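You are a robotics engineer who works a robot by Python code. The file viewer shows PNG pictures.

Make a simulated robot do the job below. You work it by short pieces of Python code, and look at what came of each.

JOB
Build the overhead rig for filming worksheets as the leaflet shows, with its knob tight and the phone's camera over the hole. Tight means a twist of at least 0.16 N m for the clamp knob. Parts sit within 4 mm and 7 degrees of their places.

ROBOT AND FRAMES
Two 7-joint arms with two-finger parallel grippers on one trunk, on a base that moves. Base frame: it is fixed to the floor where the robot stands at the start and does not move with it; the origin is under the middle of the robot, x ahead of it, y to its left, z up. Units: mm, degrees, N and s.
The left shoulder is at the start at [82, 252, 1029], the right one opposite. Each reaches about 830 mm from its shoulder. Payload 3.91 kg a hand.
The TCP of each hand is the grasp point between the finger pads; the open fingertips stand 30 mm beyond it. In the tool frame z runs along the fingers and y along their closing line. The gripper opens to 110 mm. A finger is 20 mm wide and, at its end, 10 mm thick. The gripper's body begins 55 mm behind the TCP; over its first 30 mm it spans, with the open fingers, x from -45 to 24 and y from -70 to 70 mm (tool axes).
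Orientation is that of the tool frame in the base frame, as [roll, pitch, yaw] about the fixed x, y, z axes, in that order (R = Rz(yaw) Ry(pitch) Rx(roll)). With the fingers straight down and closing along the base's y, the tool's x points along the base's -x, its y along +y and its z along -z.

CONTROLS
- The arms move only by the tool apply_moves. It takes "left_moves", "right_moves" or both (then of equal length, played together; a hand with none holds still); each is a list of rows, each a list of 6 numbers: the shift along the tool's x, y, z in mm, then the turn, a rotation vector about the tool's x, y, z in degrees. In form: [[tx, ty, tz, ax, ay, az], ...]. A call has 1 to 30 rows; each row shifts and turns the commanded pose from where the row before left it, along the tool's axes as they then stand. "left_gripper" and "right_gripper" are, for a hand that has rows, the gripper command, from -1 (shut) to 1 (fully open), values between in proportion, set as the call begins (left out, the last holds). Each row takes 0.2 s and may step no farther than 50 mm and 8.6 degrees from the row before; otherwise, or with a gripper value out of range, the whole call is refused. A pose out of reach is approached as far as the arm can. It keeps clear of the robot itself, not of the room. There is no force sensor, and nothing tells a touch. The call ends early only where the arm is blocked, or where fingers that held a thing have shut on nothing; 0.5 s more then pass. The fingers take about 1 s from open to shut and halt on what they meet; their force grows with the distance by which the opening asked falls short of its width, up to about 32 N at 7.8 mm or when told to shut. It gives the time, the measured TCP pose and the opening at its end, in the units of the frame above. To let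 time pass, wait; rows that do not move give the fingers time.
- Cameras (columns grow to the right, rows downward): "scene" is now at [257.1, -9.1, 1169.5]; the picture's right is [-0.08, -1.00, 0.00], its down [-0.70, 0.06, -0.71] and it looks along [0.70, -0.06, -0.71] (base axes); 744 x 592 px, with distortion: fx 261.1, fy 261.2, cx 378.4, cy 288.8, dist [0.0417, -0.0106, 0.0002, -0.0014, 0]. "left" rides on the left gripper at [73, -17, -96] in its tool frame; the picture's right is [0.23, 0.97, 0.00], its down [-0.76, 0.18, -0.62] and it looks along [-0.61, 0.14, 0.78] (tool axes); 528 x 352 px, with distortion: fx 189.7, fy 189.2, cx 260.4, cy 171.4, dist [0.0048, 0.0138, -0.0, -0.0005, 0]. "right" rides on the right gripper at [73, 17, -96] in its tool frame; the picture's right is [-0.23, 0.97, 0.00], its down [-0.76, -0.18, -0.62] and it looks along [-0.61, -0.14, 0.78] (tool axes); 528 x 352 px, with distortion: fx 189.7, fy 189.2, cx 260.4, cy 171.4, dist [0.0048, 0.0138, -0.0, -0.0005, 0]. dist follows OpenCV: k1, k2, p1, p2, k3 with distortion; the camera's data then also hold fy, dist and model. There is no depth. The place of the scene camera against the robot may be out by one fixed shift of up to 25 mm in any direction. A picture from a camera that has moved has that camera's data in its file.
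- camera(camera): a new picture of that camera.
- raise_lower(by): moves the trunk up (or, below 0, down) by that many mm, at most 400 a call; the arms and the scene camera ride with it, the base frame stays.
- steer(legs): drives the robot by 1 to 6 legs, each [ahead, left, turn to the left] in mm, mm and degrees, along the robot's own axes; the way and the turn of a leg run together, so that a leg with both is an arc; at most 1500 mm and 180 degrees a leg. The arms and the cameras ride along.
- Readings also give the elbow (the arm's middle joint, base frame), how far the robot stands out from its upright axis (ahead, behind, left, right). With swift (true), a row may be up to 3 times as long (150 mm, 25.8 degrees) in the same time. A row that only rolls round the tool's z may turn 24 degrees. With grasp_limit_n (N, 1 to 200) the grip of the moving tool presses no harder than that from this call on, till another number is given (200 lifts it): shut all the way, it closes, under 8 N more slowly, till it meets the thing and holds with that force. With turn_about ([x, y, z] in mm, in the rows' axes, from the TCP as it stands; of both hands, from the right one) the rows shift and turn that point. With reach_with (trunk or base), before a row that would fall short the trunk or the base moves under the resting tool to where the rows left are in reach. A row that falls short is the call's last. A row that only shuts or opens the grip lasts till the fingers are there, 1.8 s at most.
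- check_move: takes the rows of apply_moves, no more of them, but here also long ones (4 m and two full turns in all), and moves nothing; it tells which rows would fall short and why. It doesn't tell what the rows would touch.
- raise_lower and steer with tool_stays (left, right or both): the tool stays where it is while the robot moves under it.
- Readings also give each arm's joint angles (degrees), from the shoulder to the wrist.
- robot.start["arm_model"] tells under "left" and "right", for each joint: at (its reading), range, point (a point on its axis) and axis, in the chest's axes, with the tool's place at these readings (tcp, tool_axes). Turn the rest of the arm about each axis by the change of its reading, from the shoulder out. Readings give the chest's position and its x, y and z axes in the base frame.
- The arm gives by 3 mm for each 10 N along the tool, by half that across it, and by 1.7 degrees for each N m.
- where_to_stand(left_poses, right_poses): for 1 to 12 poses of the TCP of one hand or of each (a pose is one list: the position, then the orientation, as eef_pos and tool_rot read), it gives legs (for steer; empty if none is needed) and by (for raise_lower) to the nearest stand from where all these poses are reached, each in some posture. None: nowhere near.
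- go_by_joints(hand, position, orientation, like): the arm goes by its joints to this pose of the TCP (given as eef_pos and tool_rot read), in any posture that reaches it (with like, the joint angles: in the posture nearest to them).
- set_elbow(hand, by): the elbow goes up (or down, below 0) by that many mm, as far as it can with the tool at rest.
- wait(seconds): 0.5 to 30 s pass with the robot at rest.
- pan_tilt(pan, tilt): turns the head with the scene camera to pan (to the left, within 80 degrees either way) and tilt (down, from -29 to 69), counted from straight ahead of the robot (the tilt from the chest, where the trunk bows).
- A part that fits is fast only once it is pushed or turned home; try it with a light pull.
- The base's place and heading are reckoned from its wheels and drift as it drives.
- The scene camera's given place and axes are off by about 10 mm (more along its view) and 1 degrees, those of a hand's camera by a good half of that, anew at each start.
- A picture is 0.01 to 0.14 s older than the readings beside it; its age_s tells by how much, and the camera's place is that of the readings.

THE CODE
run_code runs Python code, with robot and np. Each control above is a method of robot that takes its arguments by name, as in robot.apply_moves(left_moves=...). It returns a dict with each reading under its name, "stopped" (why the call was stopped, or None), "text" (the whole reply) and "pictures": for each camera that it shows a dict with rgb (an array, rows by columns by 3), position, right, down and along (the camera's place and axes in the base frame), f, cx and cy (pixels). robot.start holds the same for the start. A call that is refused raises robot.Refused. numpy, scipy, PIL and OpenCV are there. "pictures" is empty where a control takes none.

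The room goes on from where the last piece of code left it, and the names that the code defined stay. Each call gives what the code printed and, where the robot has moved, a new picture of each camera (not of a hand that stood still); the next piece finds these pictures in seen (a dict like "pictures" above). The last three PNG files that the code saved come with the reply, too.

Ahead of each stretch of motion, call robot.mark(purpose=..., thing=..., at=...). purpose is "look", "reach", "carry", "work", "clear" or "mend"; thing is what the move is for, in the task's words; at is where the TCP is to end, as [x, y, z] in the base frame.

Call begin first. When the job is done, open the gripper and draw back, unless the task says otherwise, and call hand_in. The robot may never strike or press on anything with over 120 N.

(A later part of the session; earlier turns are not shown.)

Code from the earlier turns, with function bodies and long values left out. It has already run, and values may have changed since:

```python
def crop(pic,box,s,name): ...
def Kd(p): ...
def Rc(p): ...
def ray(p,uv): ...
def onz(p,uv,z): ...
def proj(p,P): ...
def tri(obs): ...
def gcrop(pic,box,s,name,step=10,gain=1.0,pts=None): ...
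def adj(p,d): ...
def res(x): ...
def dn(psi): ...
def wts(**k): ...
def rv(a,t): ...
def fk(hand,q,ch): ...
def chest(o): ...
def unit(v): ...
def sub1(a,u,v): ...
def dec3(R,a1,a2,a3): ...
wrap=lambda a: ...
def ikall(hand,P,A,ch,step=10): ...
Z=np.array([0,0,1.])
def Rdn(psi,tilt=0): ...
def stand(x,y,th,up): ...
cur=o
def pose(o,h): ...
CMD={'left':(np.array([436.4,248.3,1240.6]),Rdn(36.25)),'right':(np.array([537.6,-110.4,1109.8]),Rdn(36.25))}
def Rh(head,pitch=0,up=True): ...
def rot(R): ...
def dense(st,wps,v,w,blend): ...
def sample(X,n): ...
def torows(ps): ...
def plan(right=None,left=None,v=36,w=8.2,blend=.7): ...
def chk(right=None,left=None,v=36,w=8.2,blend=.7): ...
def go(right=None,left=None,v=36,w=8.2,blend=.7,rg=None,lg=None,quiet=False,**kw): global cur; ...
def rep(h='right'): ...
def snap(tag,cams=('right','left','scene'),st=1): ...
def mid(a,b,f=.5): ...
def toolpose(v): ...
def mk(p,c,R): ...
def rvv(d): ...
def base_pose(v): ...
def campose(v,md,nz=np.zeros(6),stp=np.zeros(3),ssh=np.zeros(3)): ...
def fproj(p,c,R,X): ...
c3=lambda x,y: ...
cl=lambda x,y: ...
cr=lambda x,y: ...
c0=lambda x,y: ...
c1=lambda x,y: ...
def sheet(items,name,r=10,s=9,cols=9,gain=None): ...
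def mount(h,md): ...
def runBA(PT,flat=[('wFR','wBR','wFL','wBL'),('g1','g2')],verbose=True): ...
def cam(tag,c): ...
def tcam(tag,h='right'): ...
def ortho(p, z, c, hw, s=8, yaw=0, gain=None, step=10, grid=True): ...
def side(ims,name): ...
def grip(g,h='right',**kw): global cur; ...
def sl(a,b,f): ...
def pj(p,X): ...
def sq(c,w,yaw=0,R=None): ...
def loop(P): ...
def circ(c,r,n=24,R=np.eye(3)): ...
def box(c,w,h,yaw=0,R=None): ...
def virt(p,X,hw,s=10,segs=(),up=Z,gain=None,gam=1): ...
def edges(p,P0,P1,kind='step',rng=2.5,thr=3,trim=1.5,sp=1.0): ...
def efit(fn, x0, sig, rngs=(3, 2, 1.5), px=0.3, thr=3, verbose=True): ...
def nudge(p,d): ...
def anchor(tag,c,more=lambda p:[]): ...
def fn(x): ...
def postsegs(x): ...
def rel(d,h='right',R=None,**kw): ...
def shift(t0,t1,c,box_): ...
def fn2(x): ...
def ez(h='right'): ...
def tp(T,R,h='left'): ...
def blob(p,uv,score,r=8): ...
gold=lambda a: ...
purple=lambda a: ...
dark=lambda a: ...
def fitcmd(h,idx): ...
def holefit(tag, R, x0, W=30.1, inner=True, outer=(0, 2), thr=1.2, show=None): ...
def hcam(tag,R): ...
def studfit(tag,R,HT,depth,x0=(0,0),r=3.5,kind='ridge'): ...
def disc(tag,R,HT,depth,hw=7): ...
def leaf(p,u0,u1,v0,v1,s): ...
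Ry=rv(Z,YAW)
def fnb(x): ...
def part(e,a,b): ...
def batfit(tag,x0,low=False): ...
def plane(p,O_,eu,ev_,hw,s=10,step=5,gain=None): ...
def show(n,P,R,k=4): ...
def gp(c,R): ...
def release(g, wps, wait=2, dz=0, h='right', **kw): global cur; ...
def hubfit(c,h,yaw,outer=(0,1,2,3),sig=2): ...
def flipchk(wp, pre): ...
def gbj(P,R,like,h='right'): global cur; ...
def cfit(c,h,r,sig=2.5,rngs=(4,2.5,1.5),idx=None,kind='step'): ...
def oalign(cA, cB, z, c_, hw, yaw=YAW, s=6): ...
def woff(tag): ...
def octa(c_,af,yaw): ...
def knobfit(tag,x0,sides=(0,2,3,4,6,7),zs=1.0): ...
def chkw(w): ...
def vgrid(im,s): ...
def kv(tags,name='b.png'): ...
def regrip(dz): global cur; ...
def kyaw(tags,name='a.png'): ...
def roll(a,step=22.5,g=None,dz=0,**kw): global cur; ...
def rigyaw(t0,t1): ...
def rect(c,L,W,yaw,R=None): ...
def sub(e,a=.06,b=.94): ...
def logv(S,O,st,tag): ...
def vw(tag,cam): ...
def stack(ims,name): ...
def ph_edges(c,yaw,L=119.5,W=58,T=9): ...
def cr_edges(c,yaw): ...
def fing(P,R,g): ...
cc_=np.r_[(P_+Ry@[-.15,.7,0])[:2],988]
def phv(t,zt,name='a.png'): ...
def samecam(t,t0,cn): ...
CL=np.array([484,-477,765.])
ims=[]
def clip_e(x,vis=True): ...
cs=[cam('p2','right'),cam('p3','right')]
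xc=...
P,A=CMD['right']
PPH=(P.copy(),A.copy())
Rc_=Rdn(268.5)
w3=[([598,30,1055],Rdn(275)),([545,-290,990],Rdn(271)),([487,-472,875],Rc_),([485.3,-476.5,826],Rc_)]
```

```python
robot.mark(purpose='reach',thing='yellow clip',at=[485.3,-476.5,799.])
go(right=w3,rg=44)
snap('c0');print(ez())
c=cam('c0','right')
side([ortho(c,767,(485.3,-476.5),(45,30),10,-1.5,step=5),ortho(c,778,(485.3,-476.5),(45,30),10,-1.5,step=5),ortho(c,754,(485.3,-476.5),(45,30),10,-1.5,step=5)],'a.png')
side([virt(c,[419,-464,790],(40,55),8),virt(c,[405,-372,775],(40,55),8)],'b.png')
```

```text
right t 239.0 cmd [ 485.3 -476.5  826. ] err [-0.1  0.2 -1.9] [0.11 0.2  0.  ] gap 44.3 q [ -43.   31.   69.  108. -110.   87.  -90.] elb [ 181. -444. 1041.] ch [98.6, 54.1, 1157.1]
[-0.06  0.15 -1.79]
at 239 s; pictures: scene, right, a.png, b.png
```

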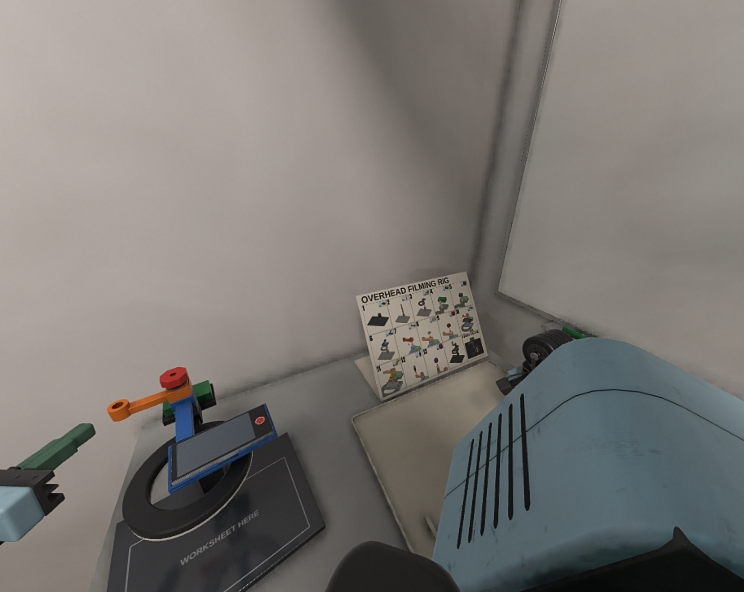

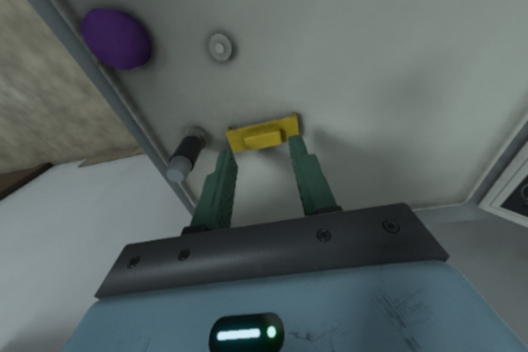

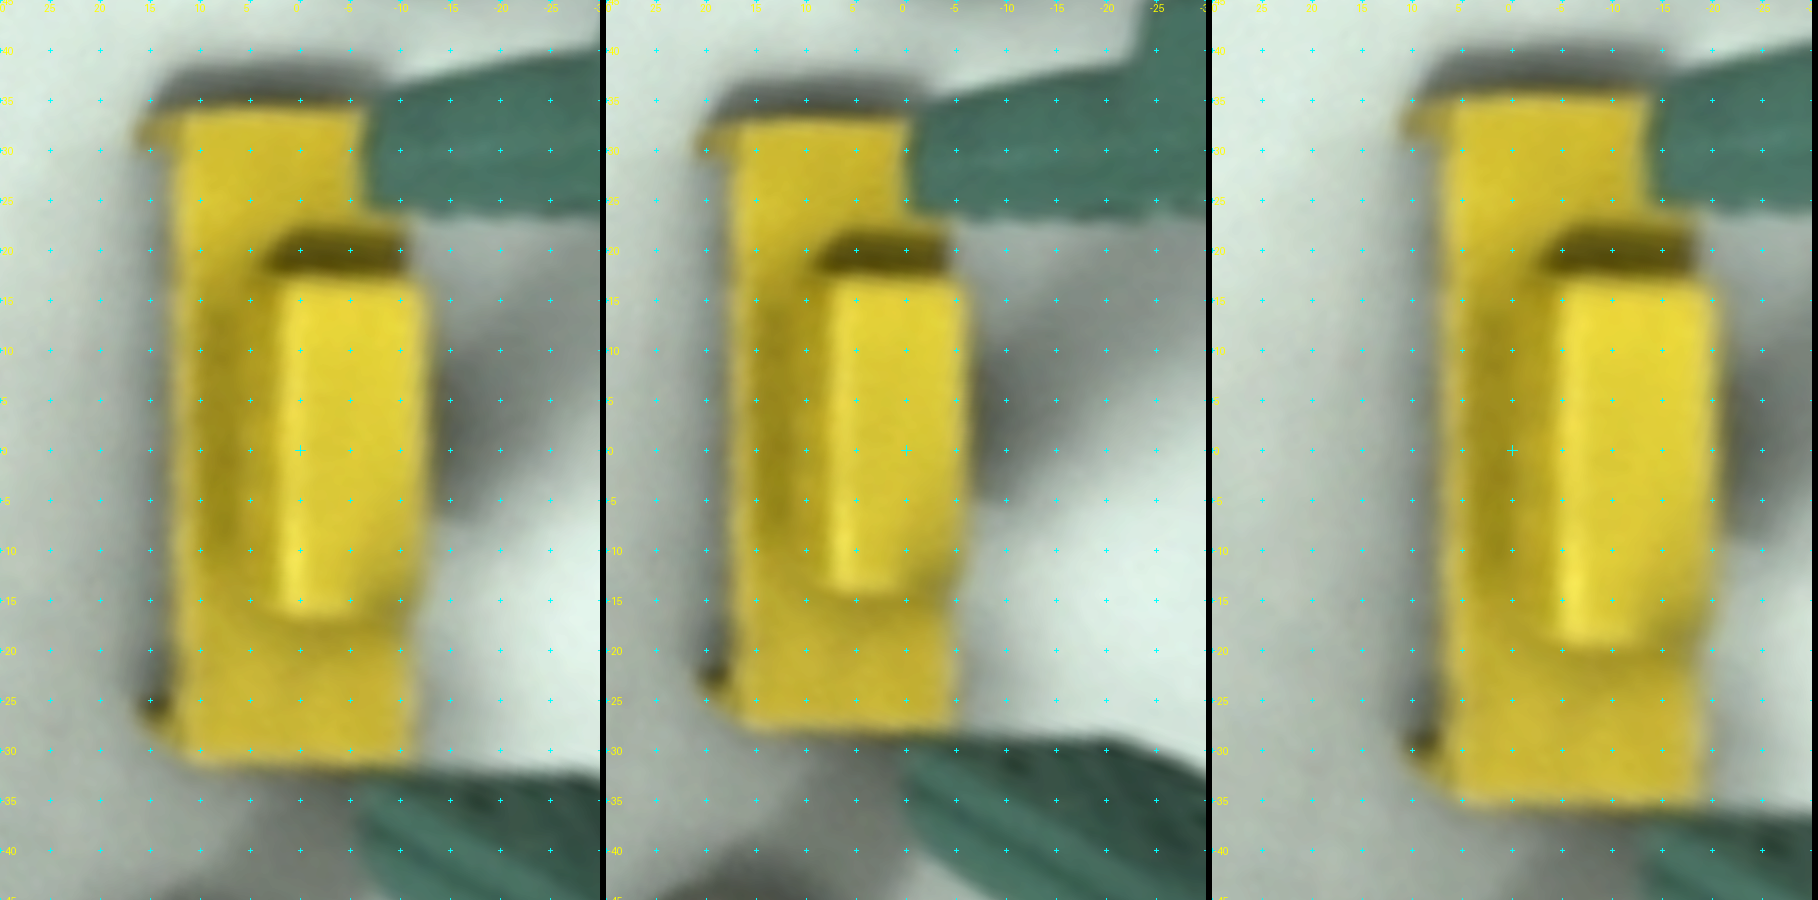

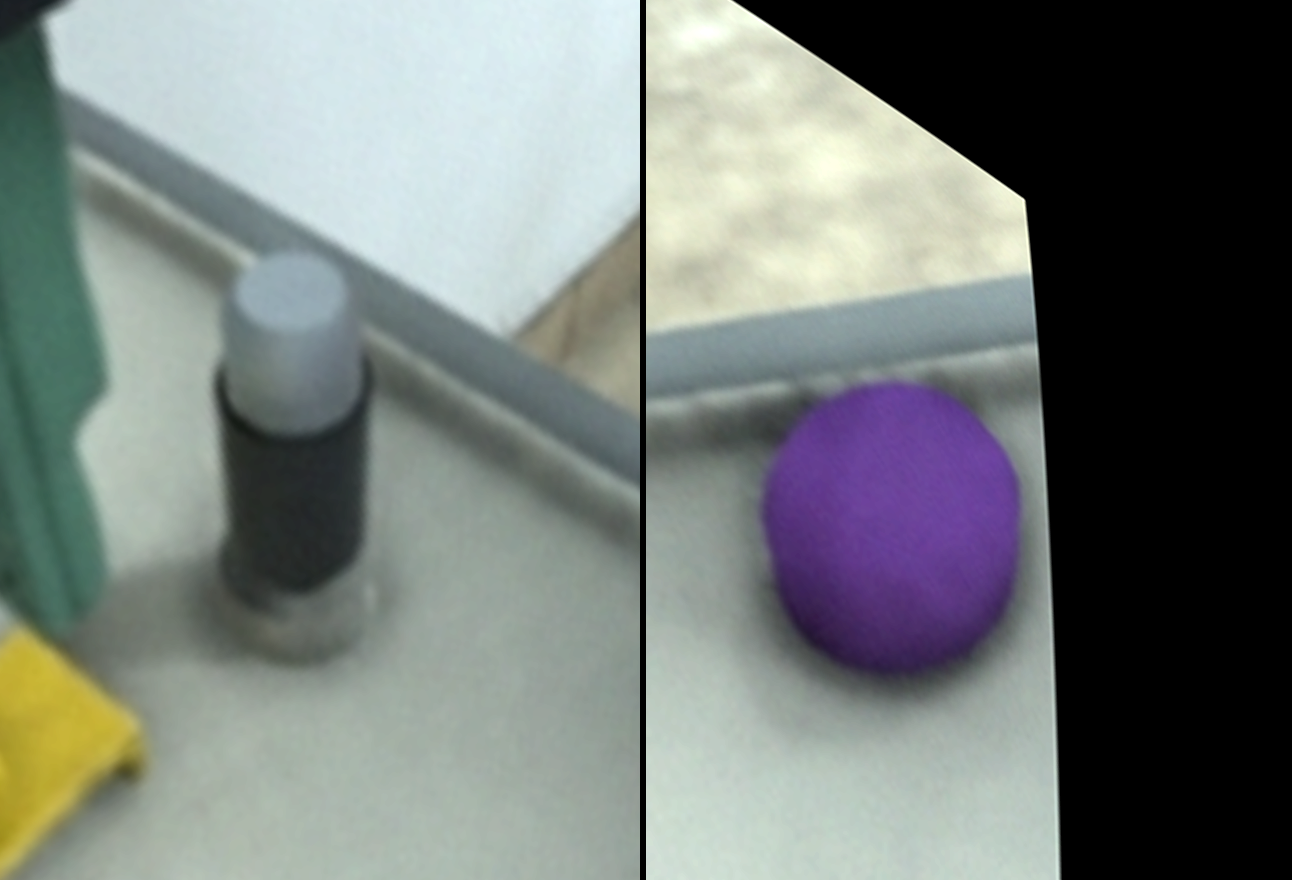

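```python
go(right=[([486.5,-476.0,799.5],Rc_)],v=12)
snap('c1');print(ez())
h=hcam('c1',Rdn(180))
stack([ortho(h,z,(0,0),(22,45),11,0,step=5) for z in(-21,-31.7)],'a.png')
```

```text
right t 240.0 cmd [ 486.5 -476.   799.5] err [-1.4  0.8 -2.1] [0.1 0.1 0. ] gap 44.3 q [ -41.   31.   65.  105. -112.   84.  -90.] elb [ 182. -443. 1032.] ch [98.7, 54.1, 1157.1]
[-1.07  0.42 -2.09]
at 240 s; pictures: scene, right, a.png
```

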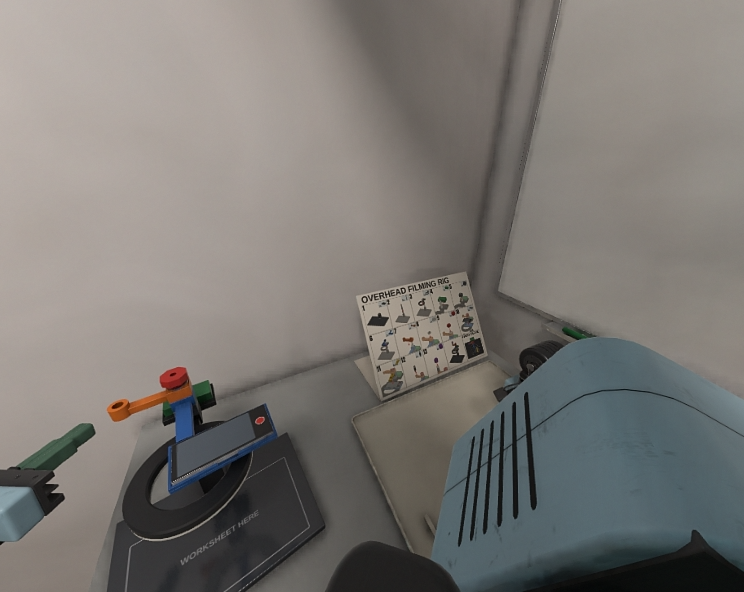

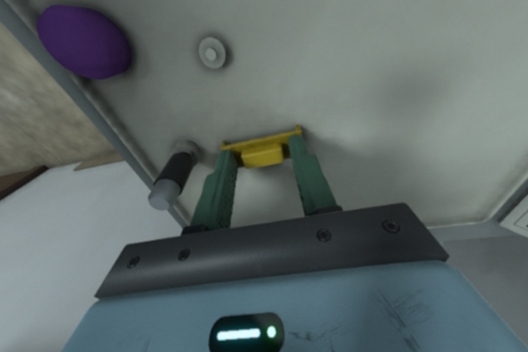

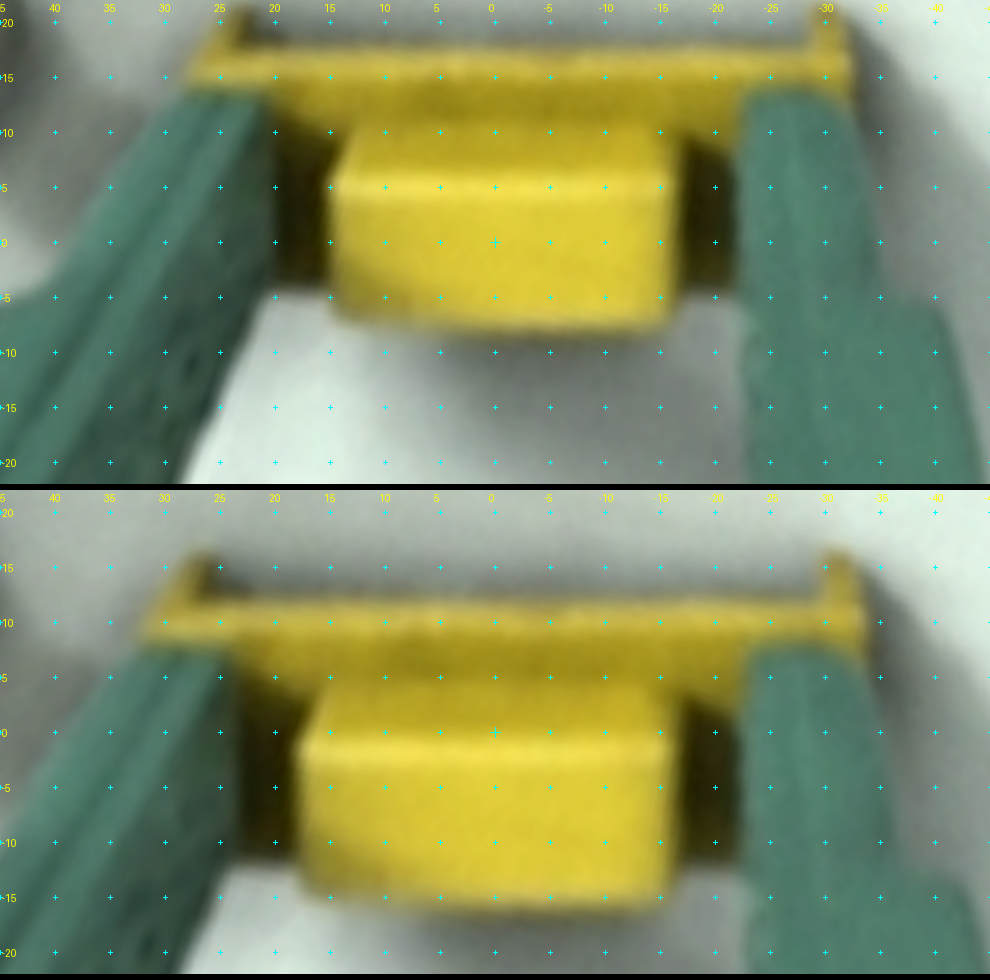

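```python
grip(0)
snap('c2');print(ez())
Pp,Ap=PPH
PC=Pp-Ap[:,2]*34+Ry@[0,.6,0]
w4=[(CMD['right'][0]+[2,4,75],Rc_),([545,-290,1000],Rdn(271)),([598,25,1075],Rdn(275)),(PC+[0,0,20],Ap),(PC,Ap)]
g=cur['right_finger_gap']
if 26<g<34:
    robot.mark(purpose='carry',thing='yellow clip',at=[float(Pp[0]),float(Pp[1]),1023.])
    go(right=w4)
    snap('c3');print(ez())
    def clv(t,z=-41,name='a.png'):
        h=hcam(t,Rdn(180))
        stack([ortho(h,z,(8,0),(20,45),13,0,step=5),virt(cam(t,'left'),cc_+Ry@[20,0,8],(32,18),14),virt(cam(t,'scene'),cc_+Ry@[-30,-2,5],(45,22),12)],name)
    clv('c3')
    stack([ortho(hcam(t,Rdn(180)),-30.6,(0,0),(22,45),11,0,step=5) for t in('c2','c3')],'b.png')
```

```text
right t 240.5 cmd [ 486.5 -476.   799.5] err [-1.9  0.4 -2. ] [0.1 0.1 0. ] gap 30.8 q [ -41.   31.   65.  105. -112.   84.  -90.] elb [ 182. -443. 1032.] ch [98.6, 54.2, 1157.1]
[-1.71  0.1  -2.09]
right t 245.4 cmd [ 606.71   93.82 1045.19] err [ 0.39 -1.12 -1.19] [-0.1  -0.01 -0.24] gap 30.8 q [-45. 127.  80. 109. -79.  92.  -5.] elb [ 580. -214. 1216.] ch [98.8, 53.6, 1156.7]
[ 0.53 -1.05 -1.09]
at 245 s; pictures: scene, right, a.png, b.png
```

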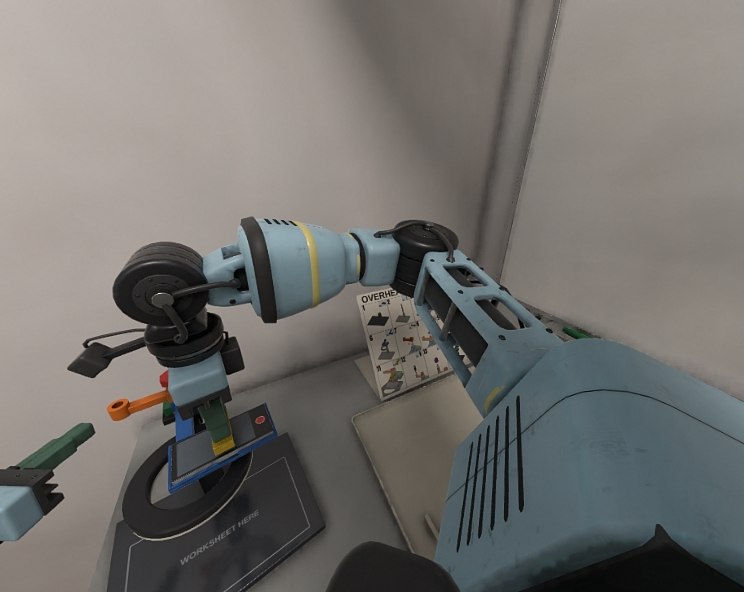

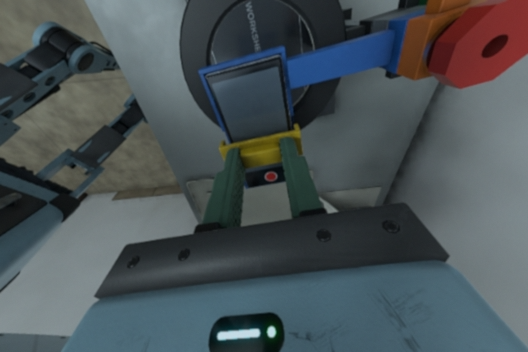

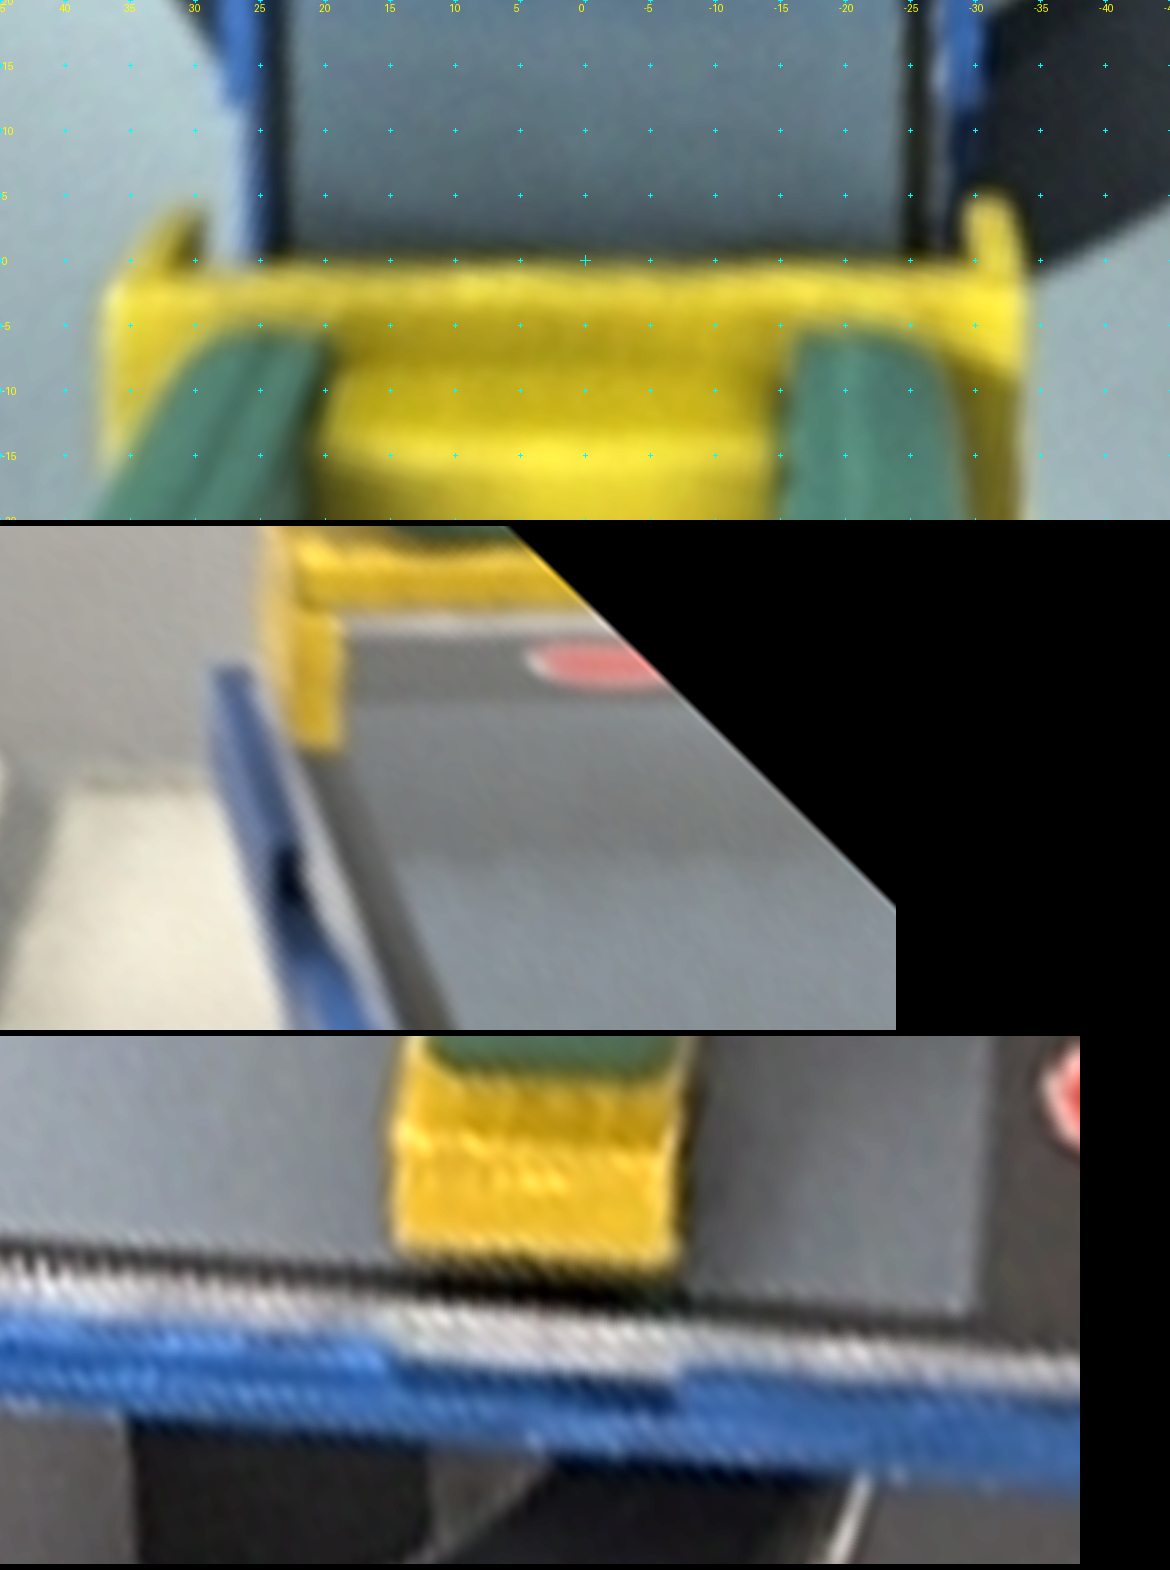

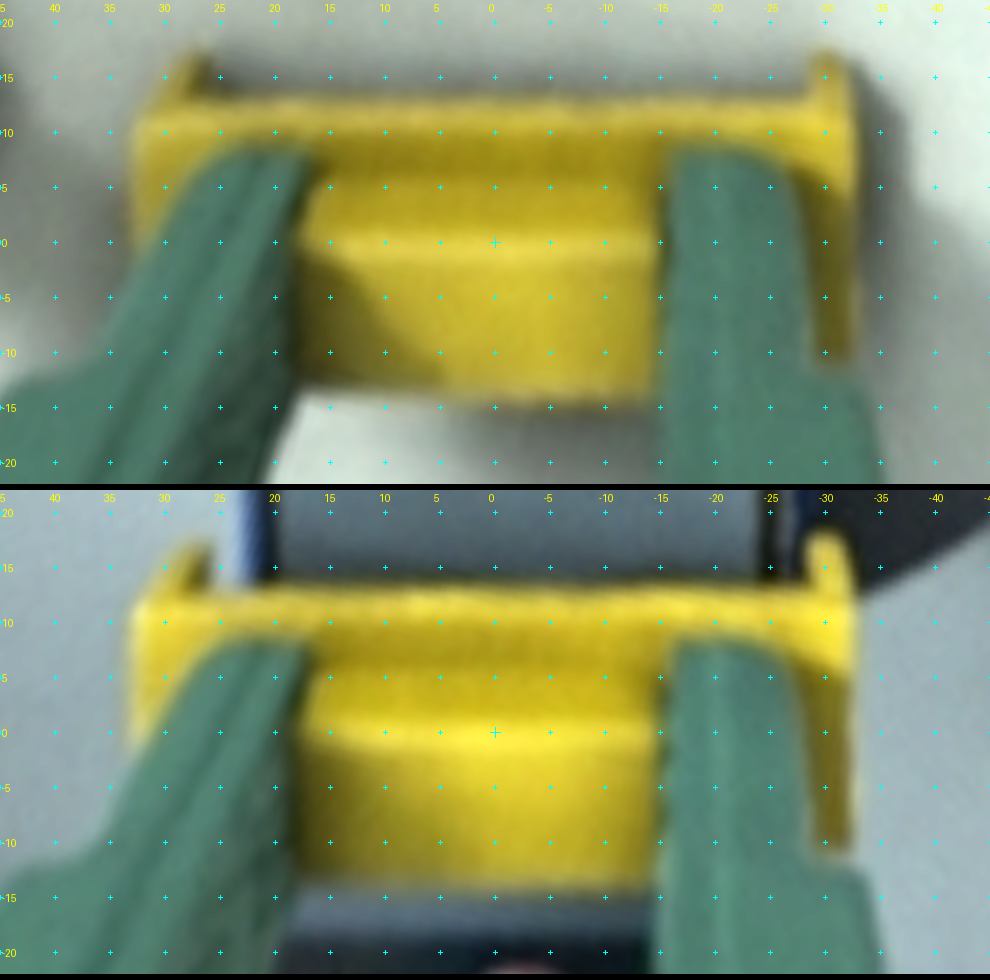

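```python
rel(Ap[:,2]*9+Ry@[-.4,0,0],v=6)
snap('c4');print(ez())
clv('c4',-44)
```

```text
right t 246.0 cmd [ 606.58   93.8  1036.19] err [-0.78  0.3  -1.39] [-0.2  -0.02 -0.14] gap 30.8 q [-45. 126.  80. 110. -80.  91.  -4.] elb [ 582. -213. 1212.] ch [99.0, 53.6, 1156.7]
[-0.58 -0.25 -1.24]
at 246 s; pictures: scene, right, a.png
```

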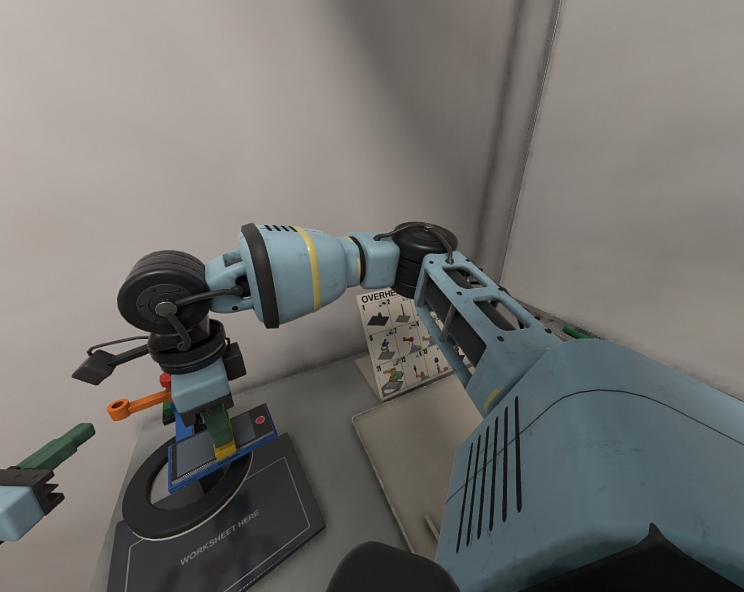

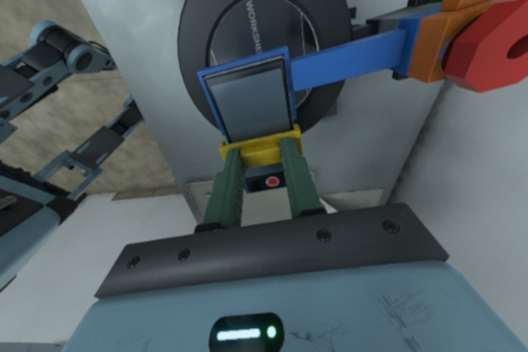

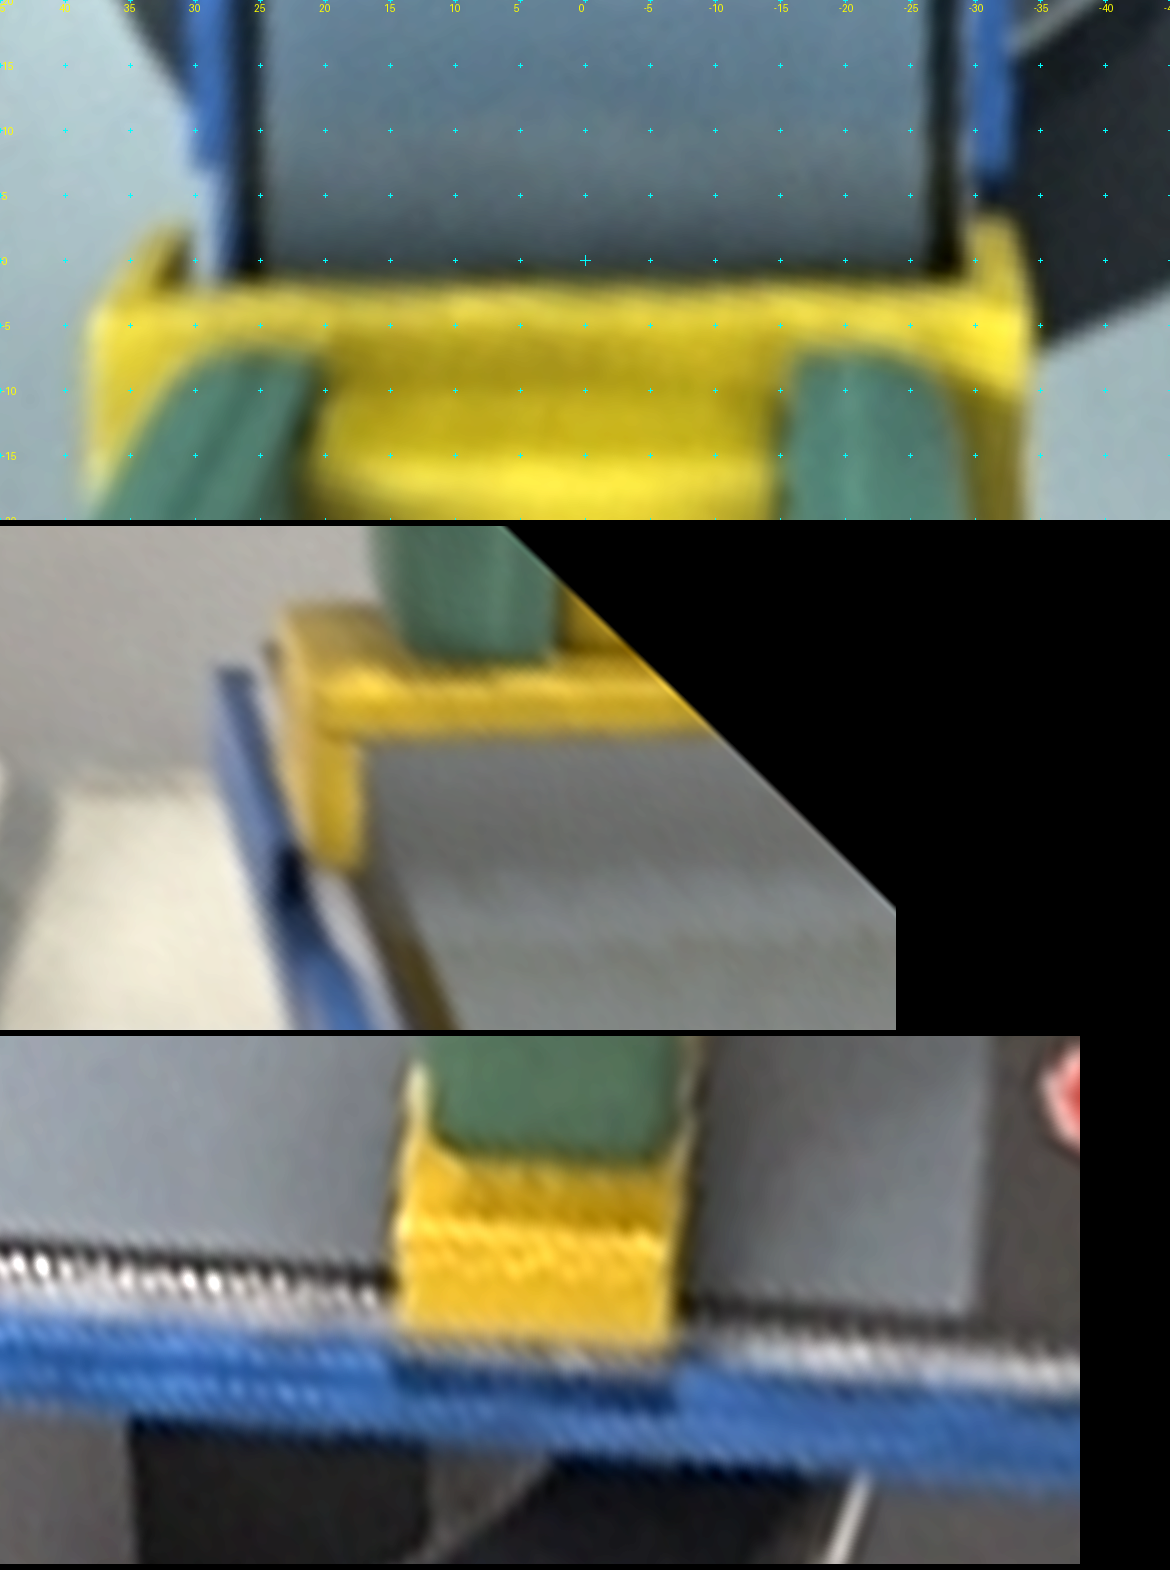

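```python
P,A=CMD['right']
go(right=[(P+Ry@[.9,0,0],A),(P+Ry@[.9,0,0]+A[:,2]*7.5,A)],v=2,blend=.2)
snap('c5');print(ez())
clv('c5',-38)
```

```text
right t 247.5 cmd [ 607.69   93.93 1028.69] err [ 0.71  1.17 -0.89] [-0.09 -0.11 -0.24] gap 30.8 q [-46. 126.  79. 110. -80.  90.  -5.] elb [ 582. -214. 1209.] ch [98.8, 53.6, 1156.7]
[ 0.52  0.24 -0.65]
at 248 s; pictures: scene, right, a.png
```

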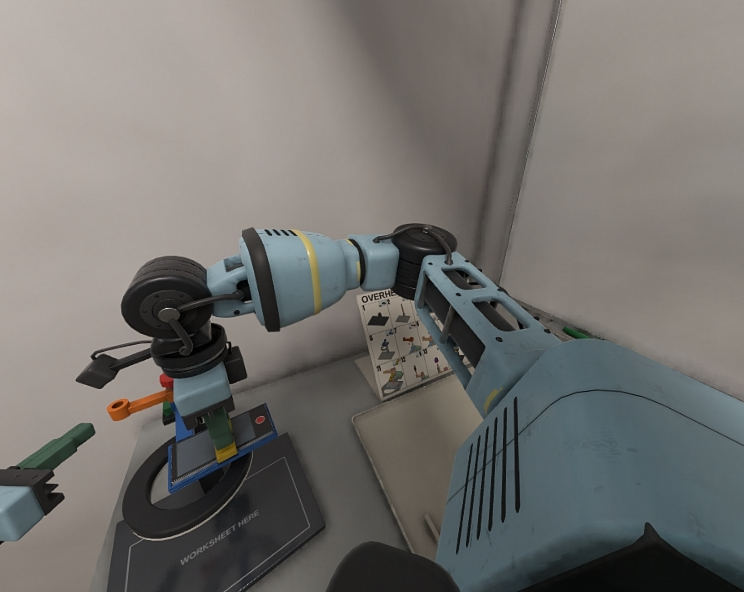

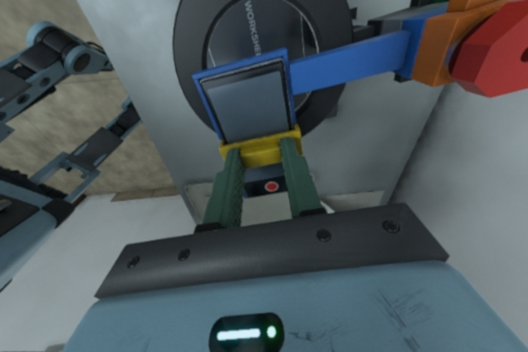

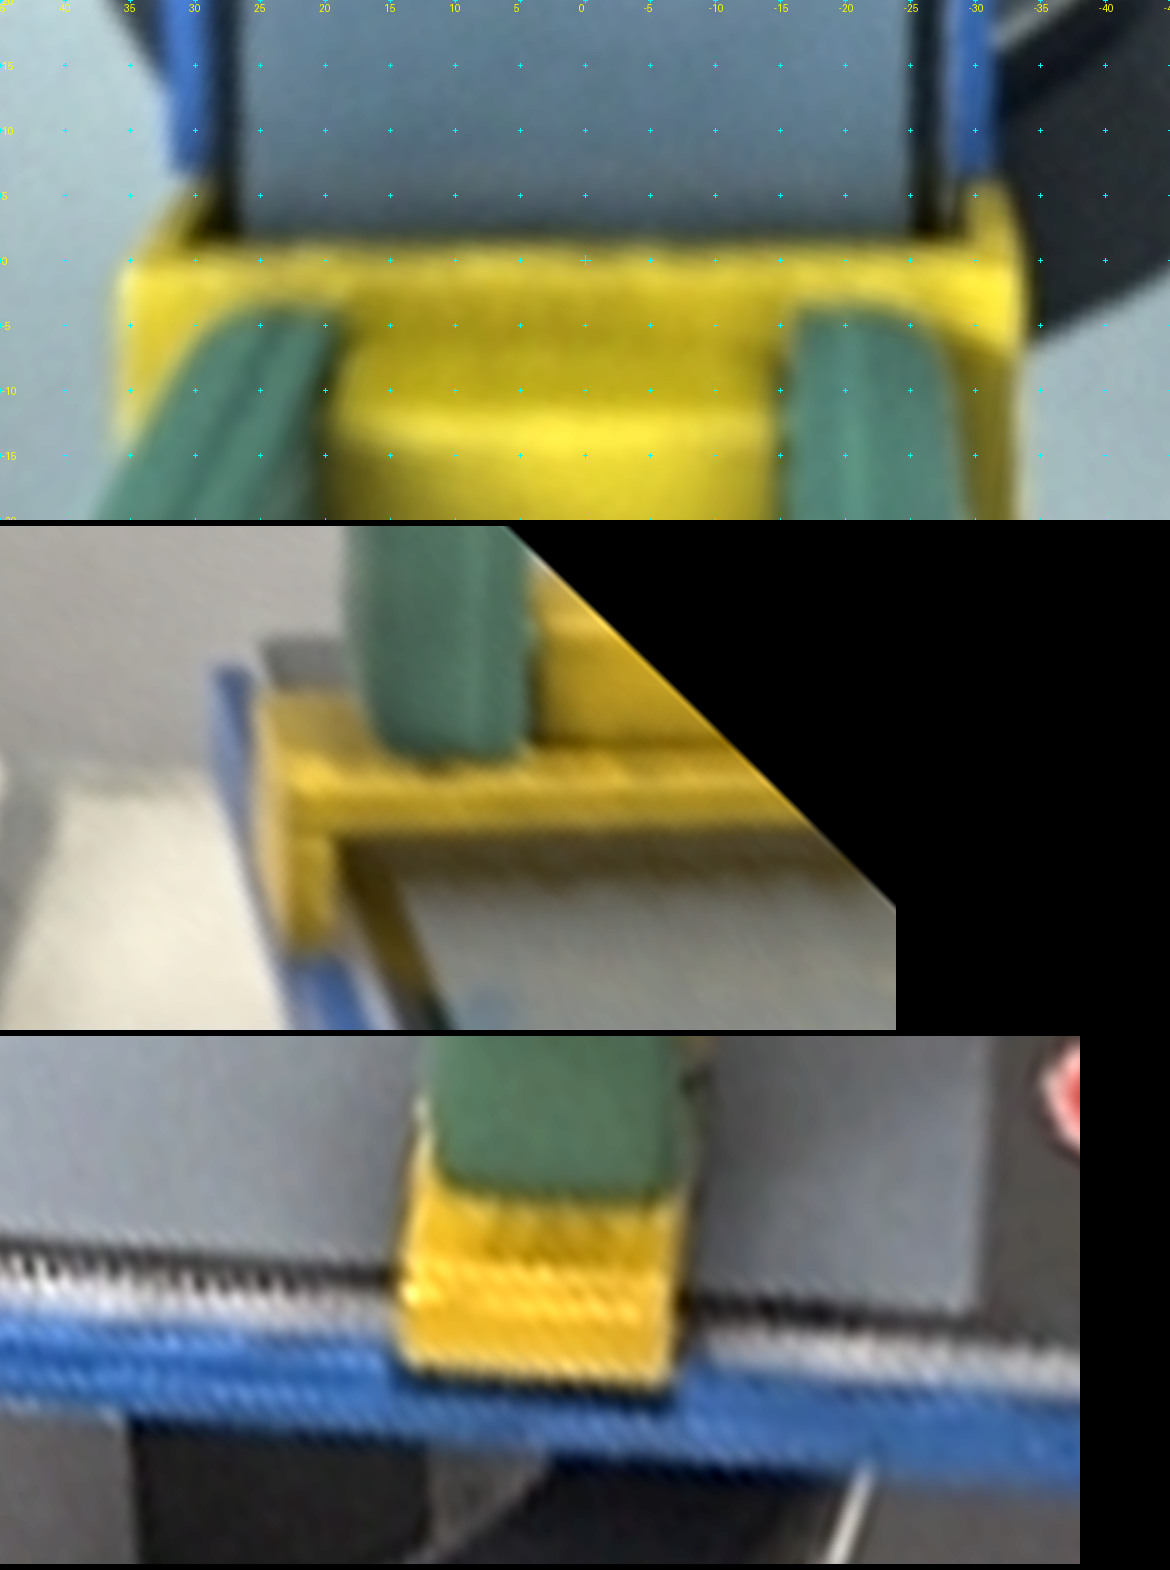

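```python
P,A=CMD['right']
robot.mark(purpose='work',thing='yellow clip',at=[float(v) for v in P+A[:,2]*6])
rel(A[:,2]*6+Ry@[-.3,0,0],v=2.5)
snap('c6');print(ez())
clv('c6',-34)
```

```text
right t 248.4 cmd [ 607.57   93.91 1022.69] err [-0.97  0.69  1.31] [ 0.02 -0.2  -0.24] gap 30.8 q [-46. 126.  78. 110. -81.  89.  -5.] elb [ 579. -215. 1211.] ch [98.4, 53.5, 1156.8]
[-0.64  0.27  1.61]
at 248 s; pictures: scene, right, a.png
```

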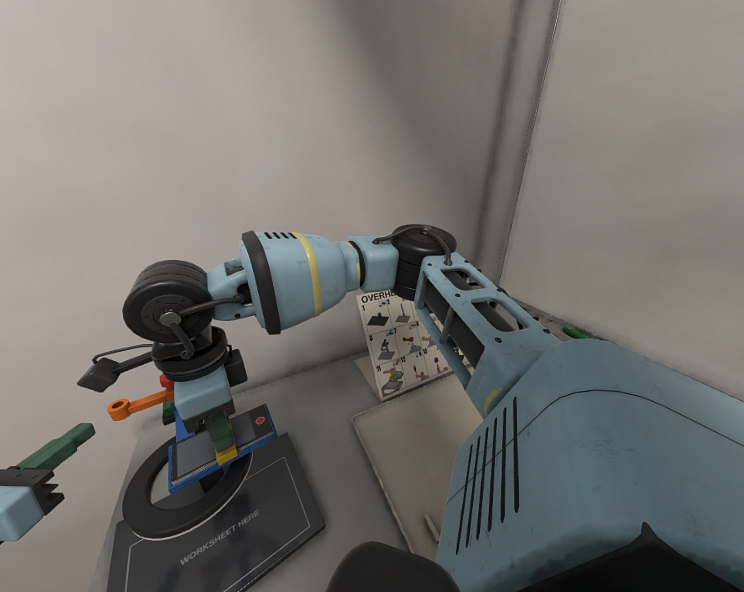

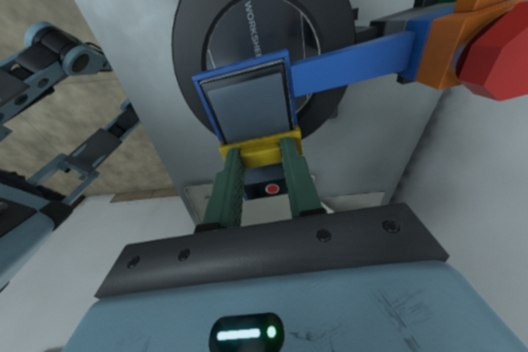

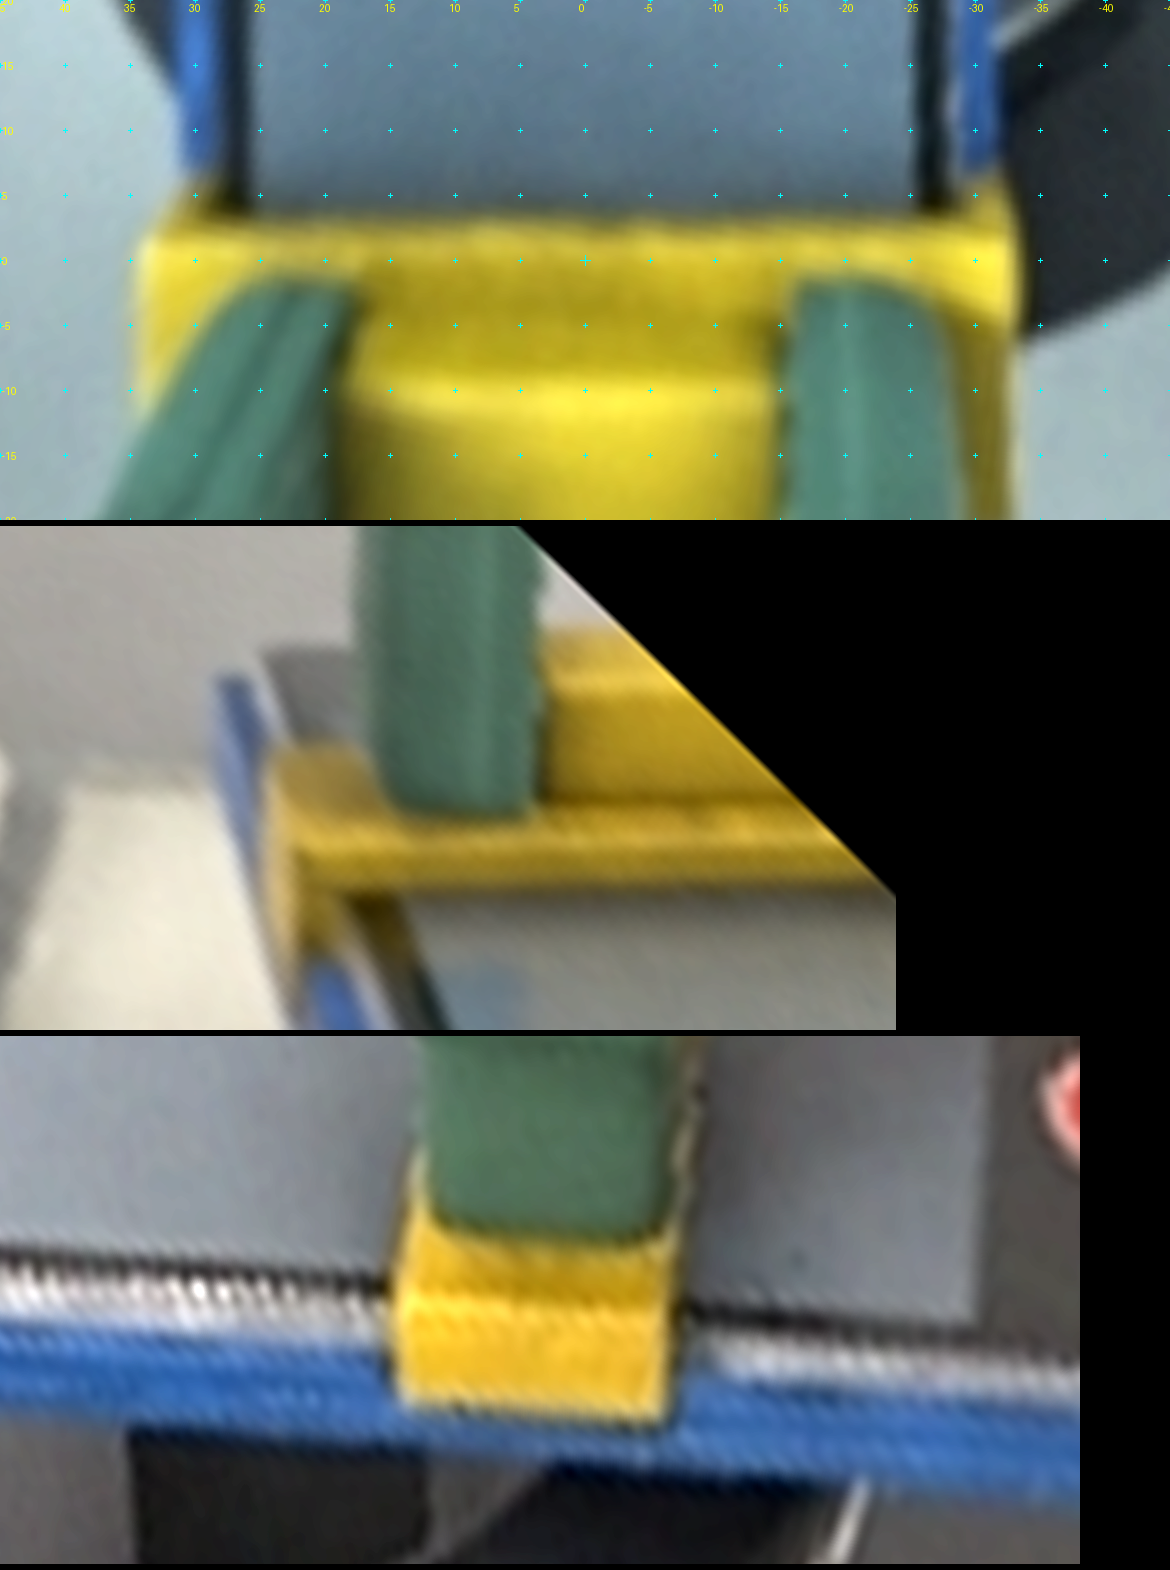

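```python
P,A=CMD['right']
rel(A[:,2]*2.2,v=1.5)
snap('c7');print(ez())
rel(-A[:,2]*7,v=2.5)
snap('c8');print(ez())
def samecam(t,t0,cn):
    q=dict(cam(t0,cn));q['rgb']=cam(t,cn)['rgb'];return q
stack([virt(samecam(t,'c6','left'),cc_+Ry@[20,15,4],(36,17),13) for t in['c6','c7','c8']],'a.png')
for t in ['c6','c7','c8']:
    print(t,'hand view of button',shift('c6',t,'right',(262,180,286,197)),'cradle end',shift('c6',t,'right',(260,45,300,75)))
```

```text
right t 249.2 cmd [ 607.64   93.92 1020.5 ] err [-0.14  1.18  2.4 ] [ 0.14 -0.39 -0.04] gap 30.8 q [-46. 126.  78. 110. -81.  89.  -4.] elb [ 581. -216. 1210.] ch [98.9, 54.4, 1157.2]
[-0.08  0.68  2.5 ]
right t 250.1 cmd [ 607.43   93.9  1027.49] err [-0.03  1.3  -2.29] [-0.12  0.19 -0.14] gap 30.8 q [-46. 126.  78. 110. -80.  89.  -5.] elb [ 582. -212. 1212.] ch [99.4, 55.3, 1156.1]
[ 0.14  1.2  -2.16]
c6 hand view of button (array([0., 0.]), 1.0) cradle end (array([0., 0.]), 1.0)
c7 hand view of button (array([0.58, 0.19]), 0.993) cradle end (array([ 0.8 , -0.35]), 0.984)
c8 hand view of button (array([0.66, 0.45]), 0.989) cradle end (array([ 0.82, -0.73]), 0.988)
at 250 s; pictures: scene, a.png
```

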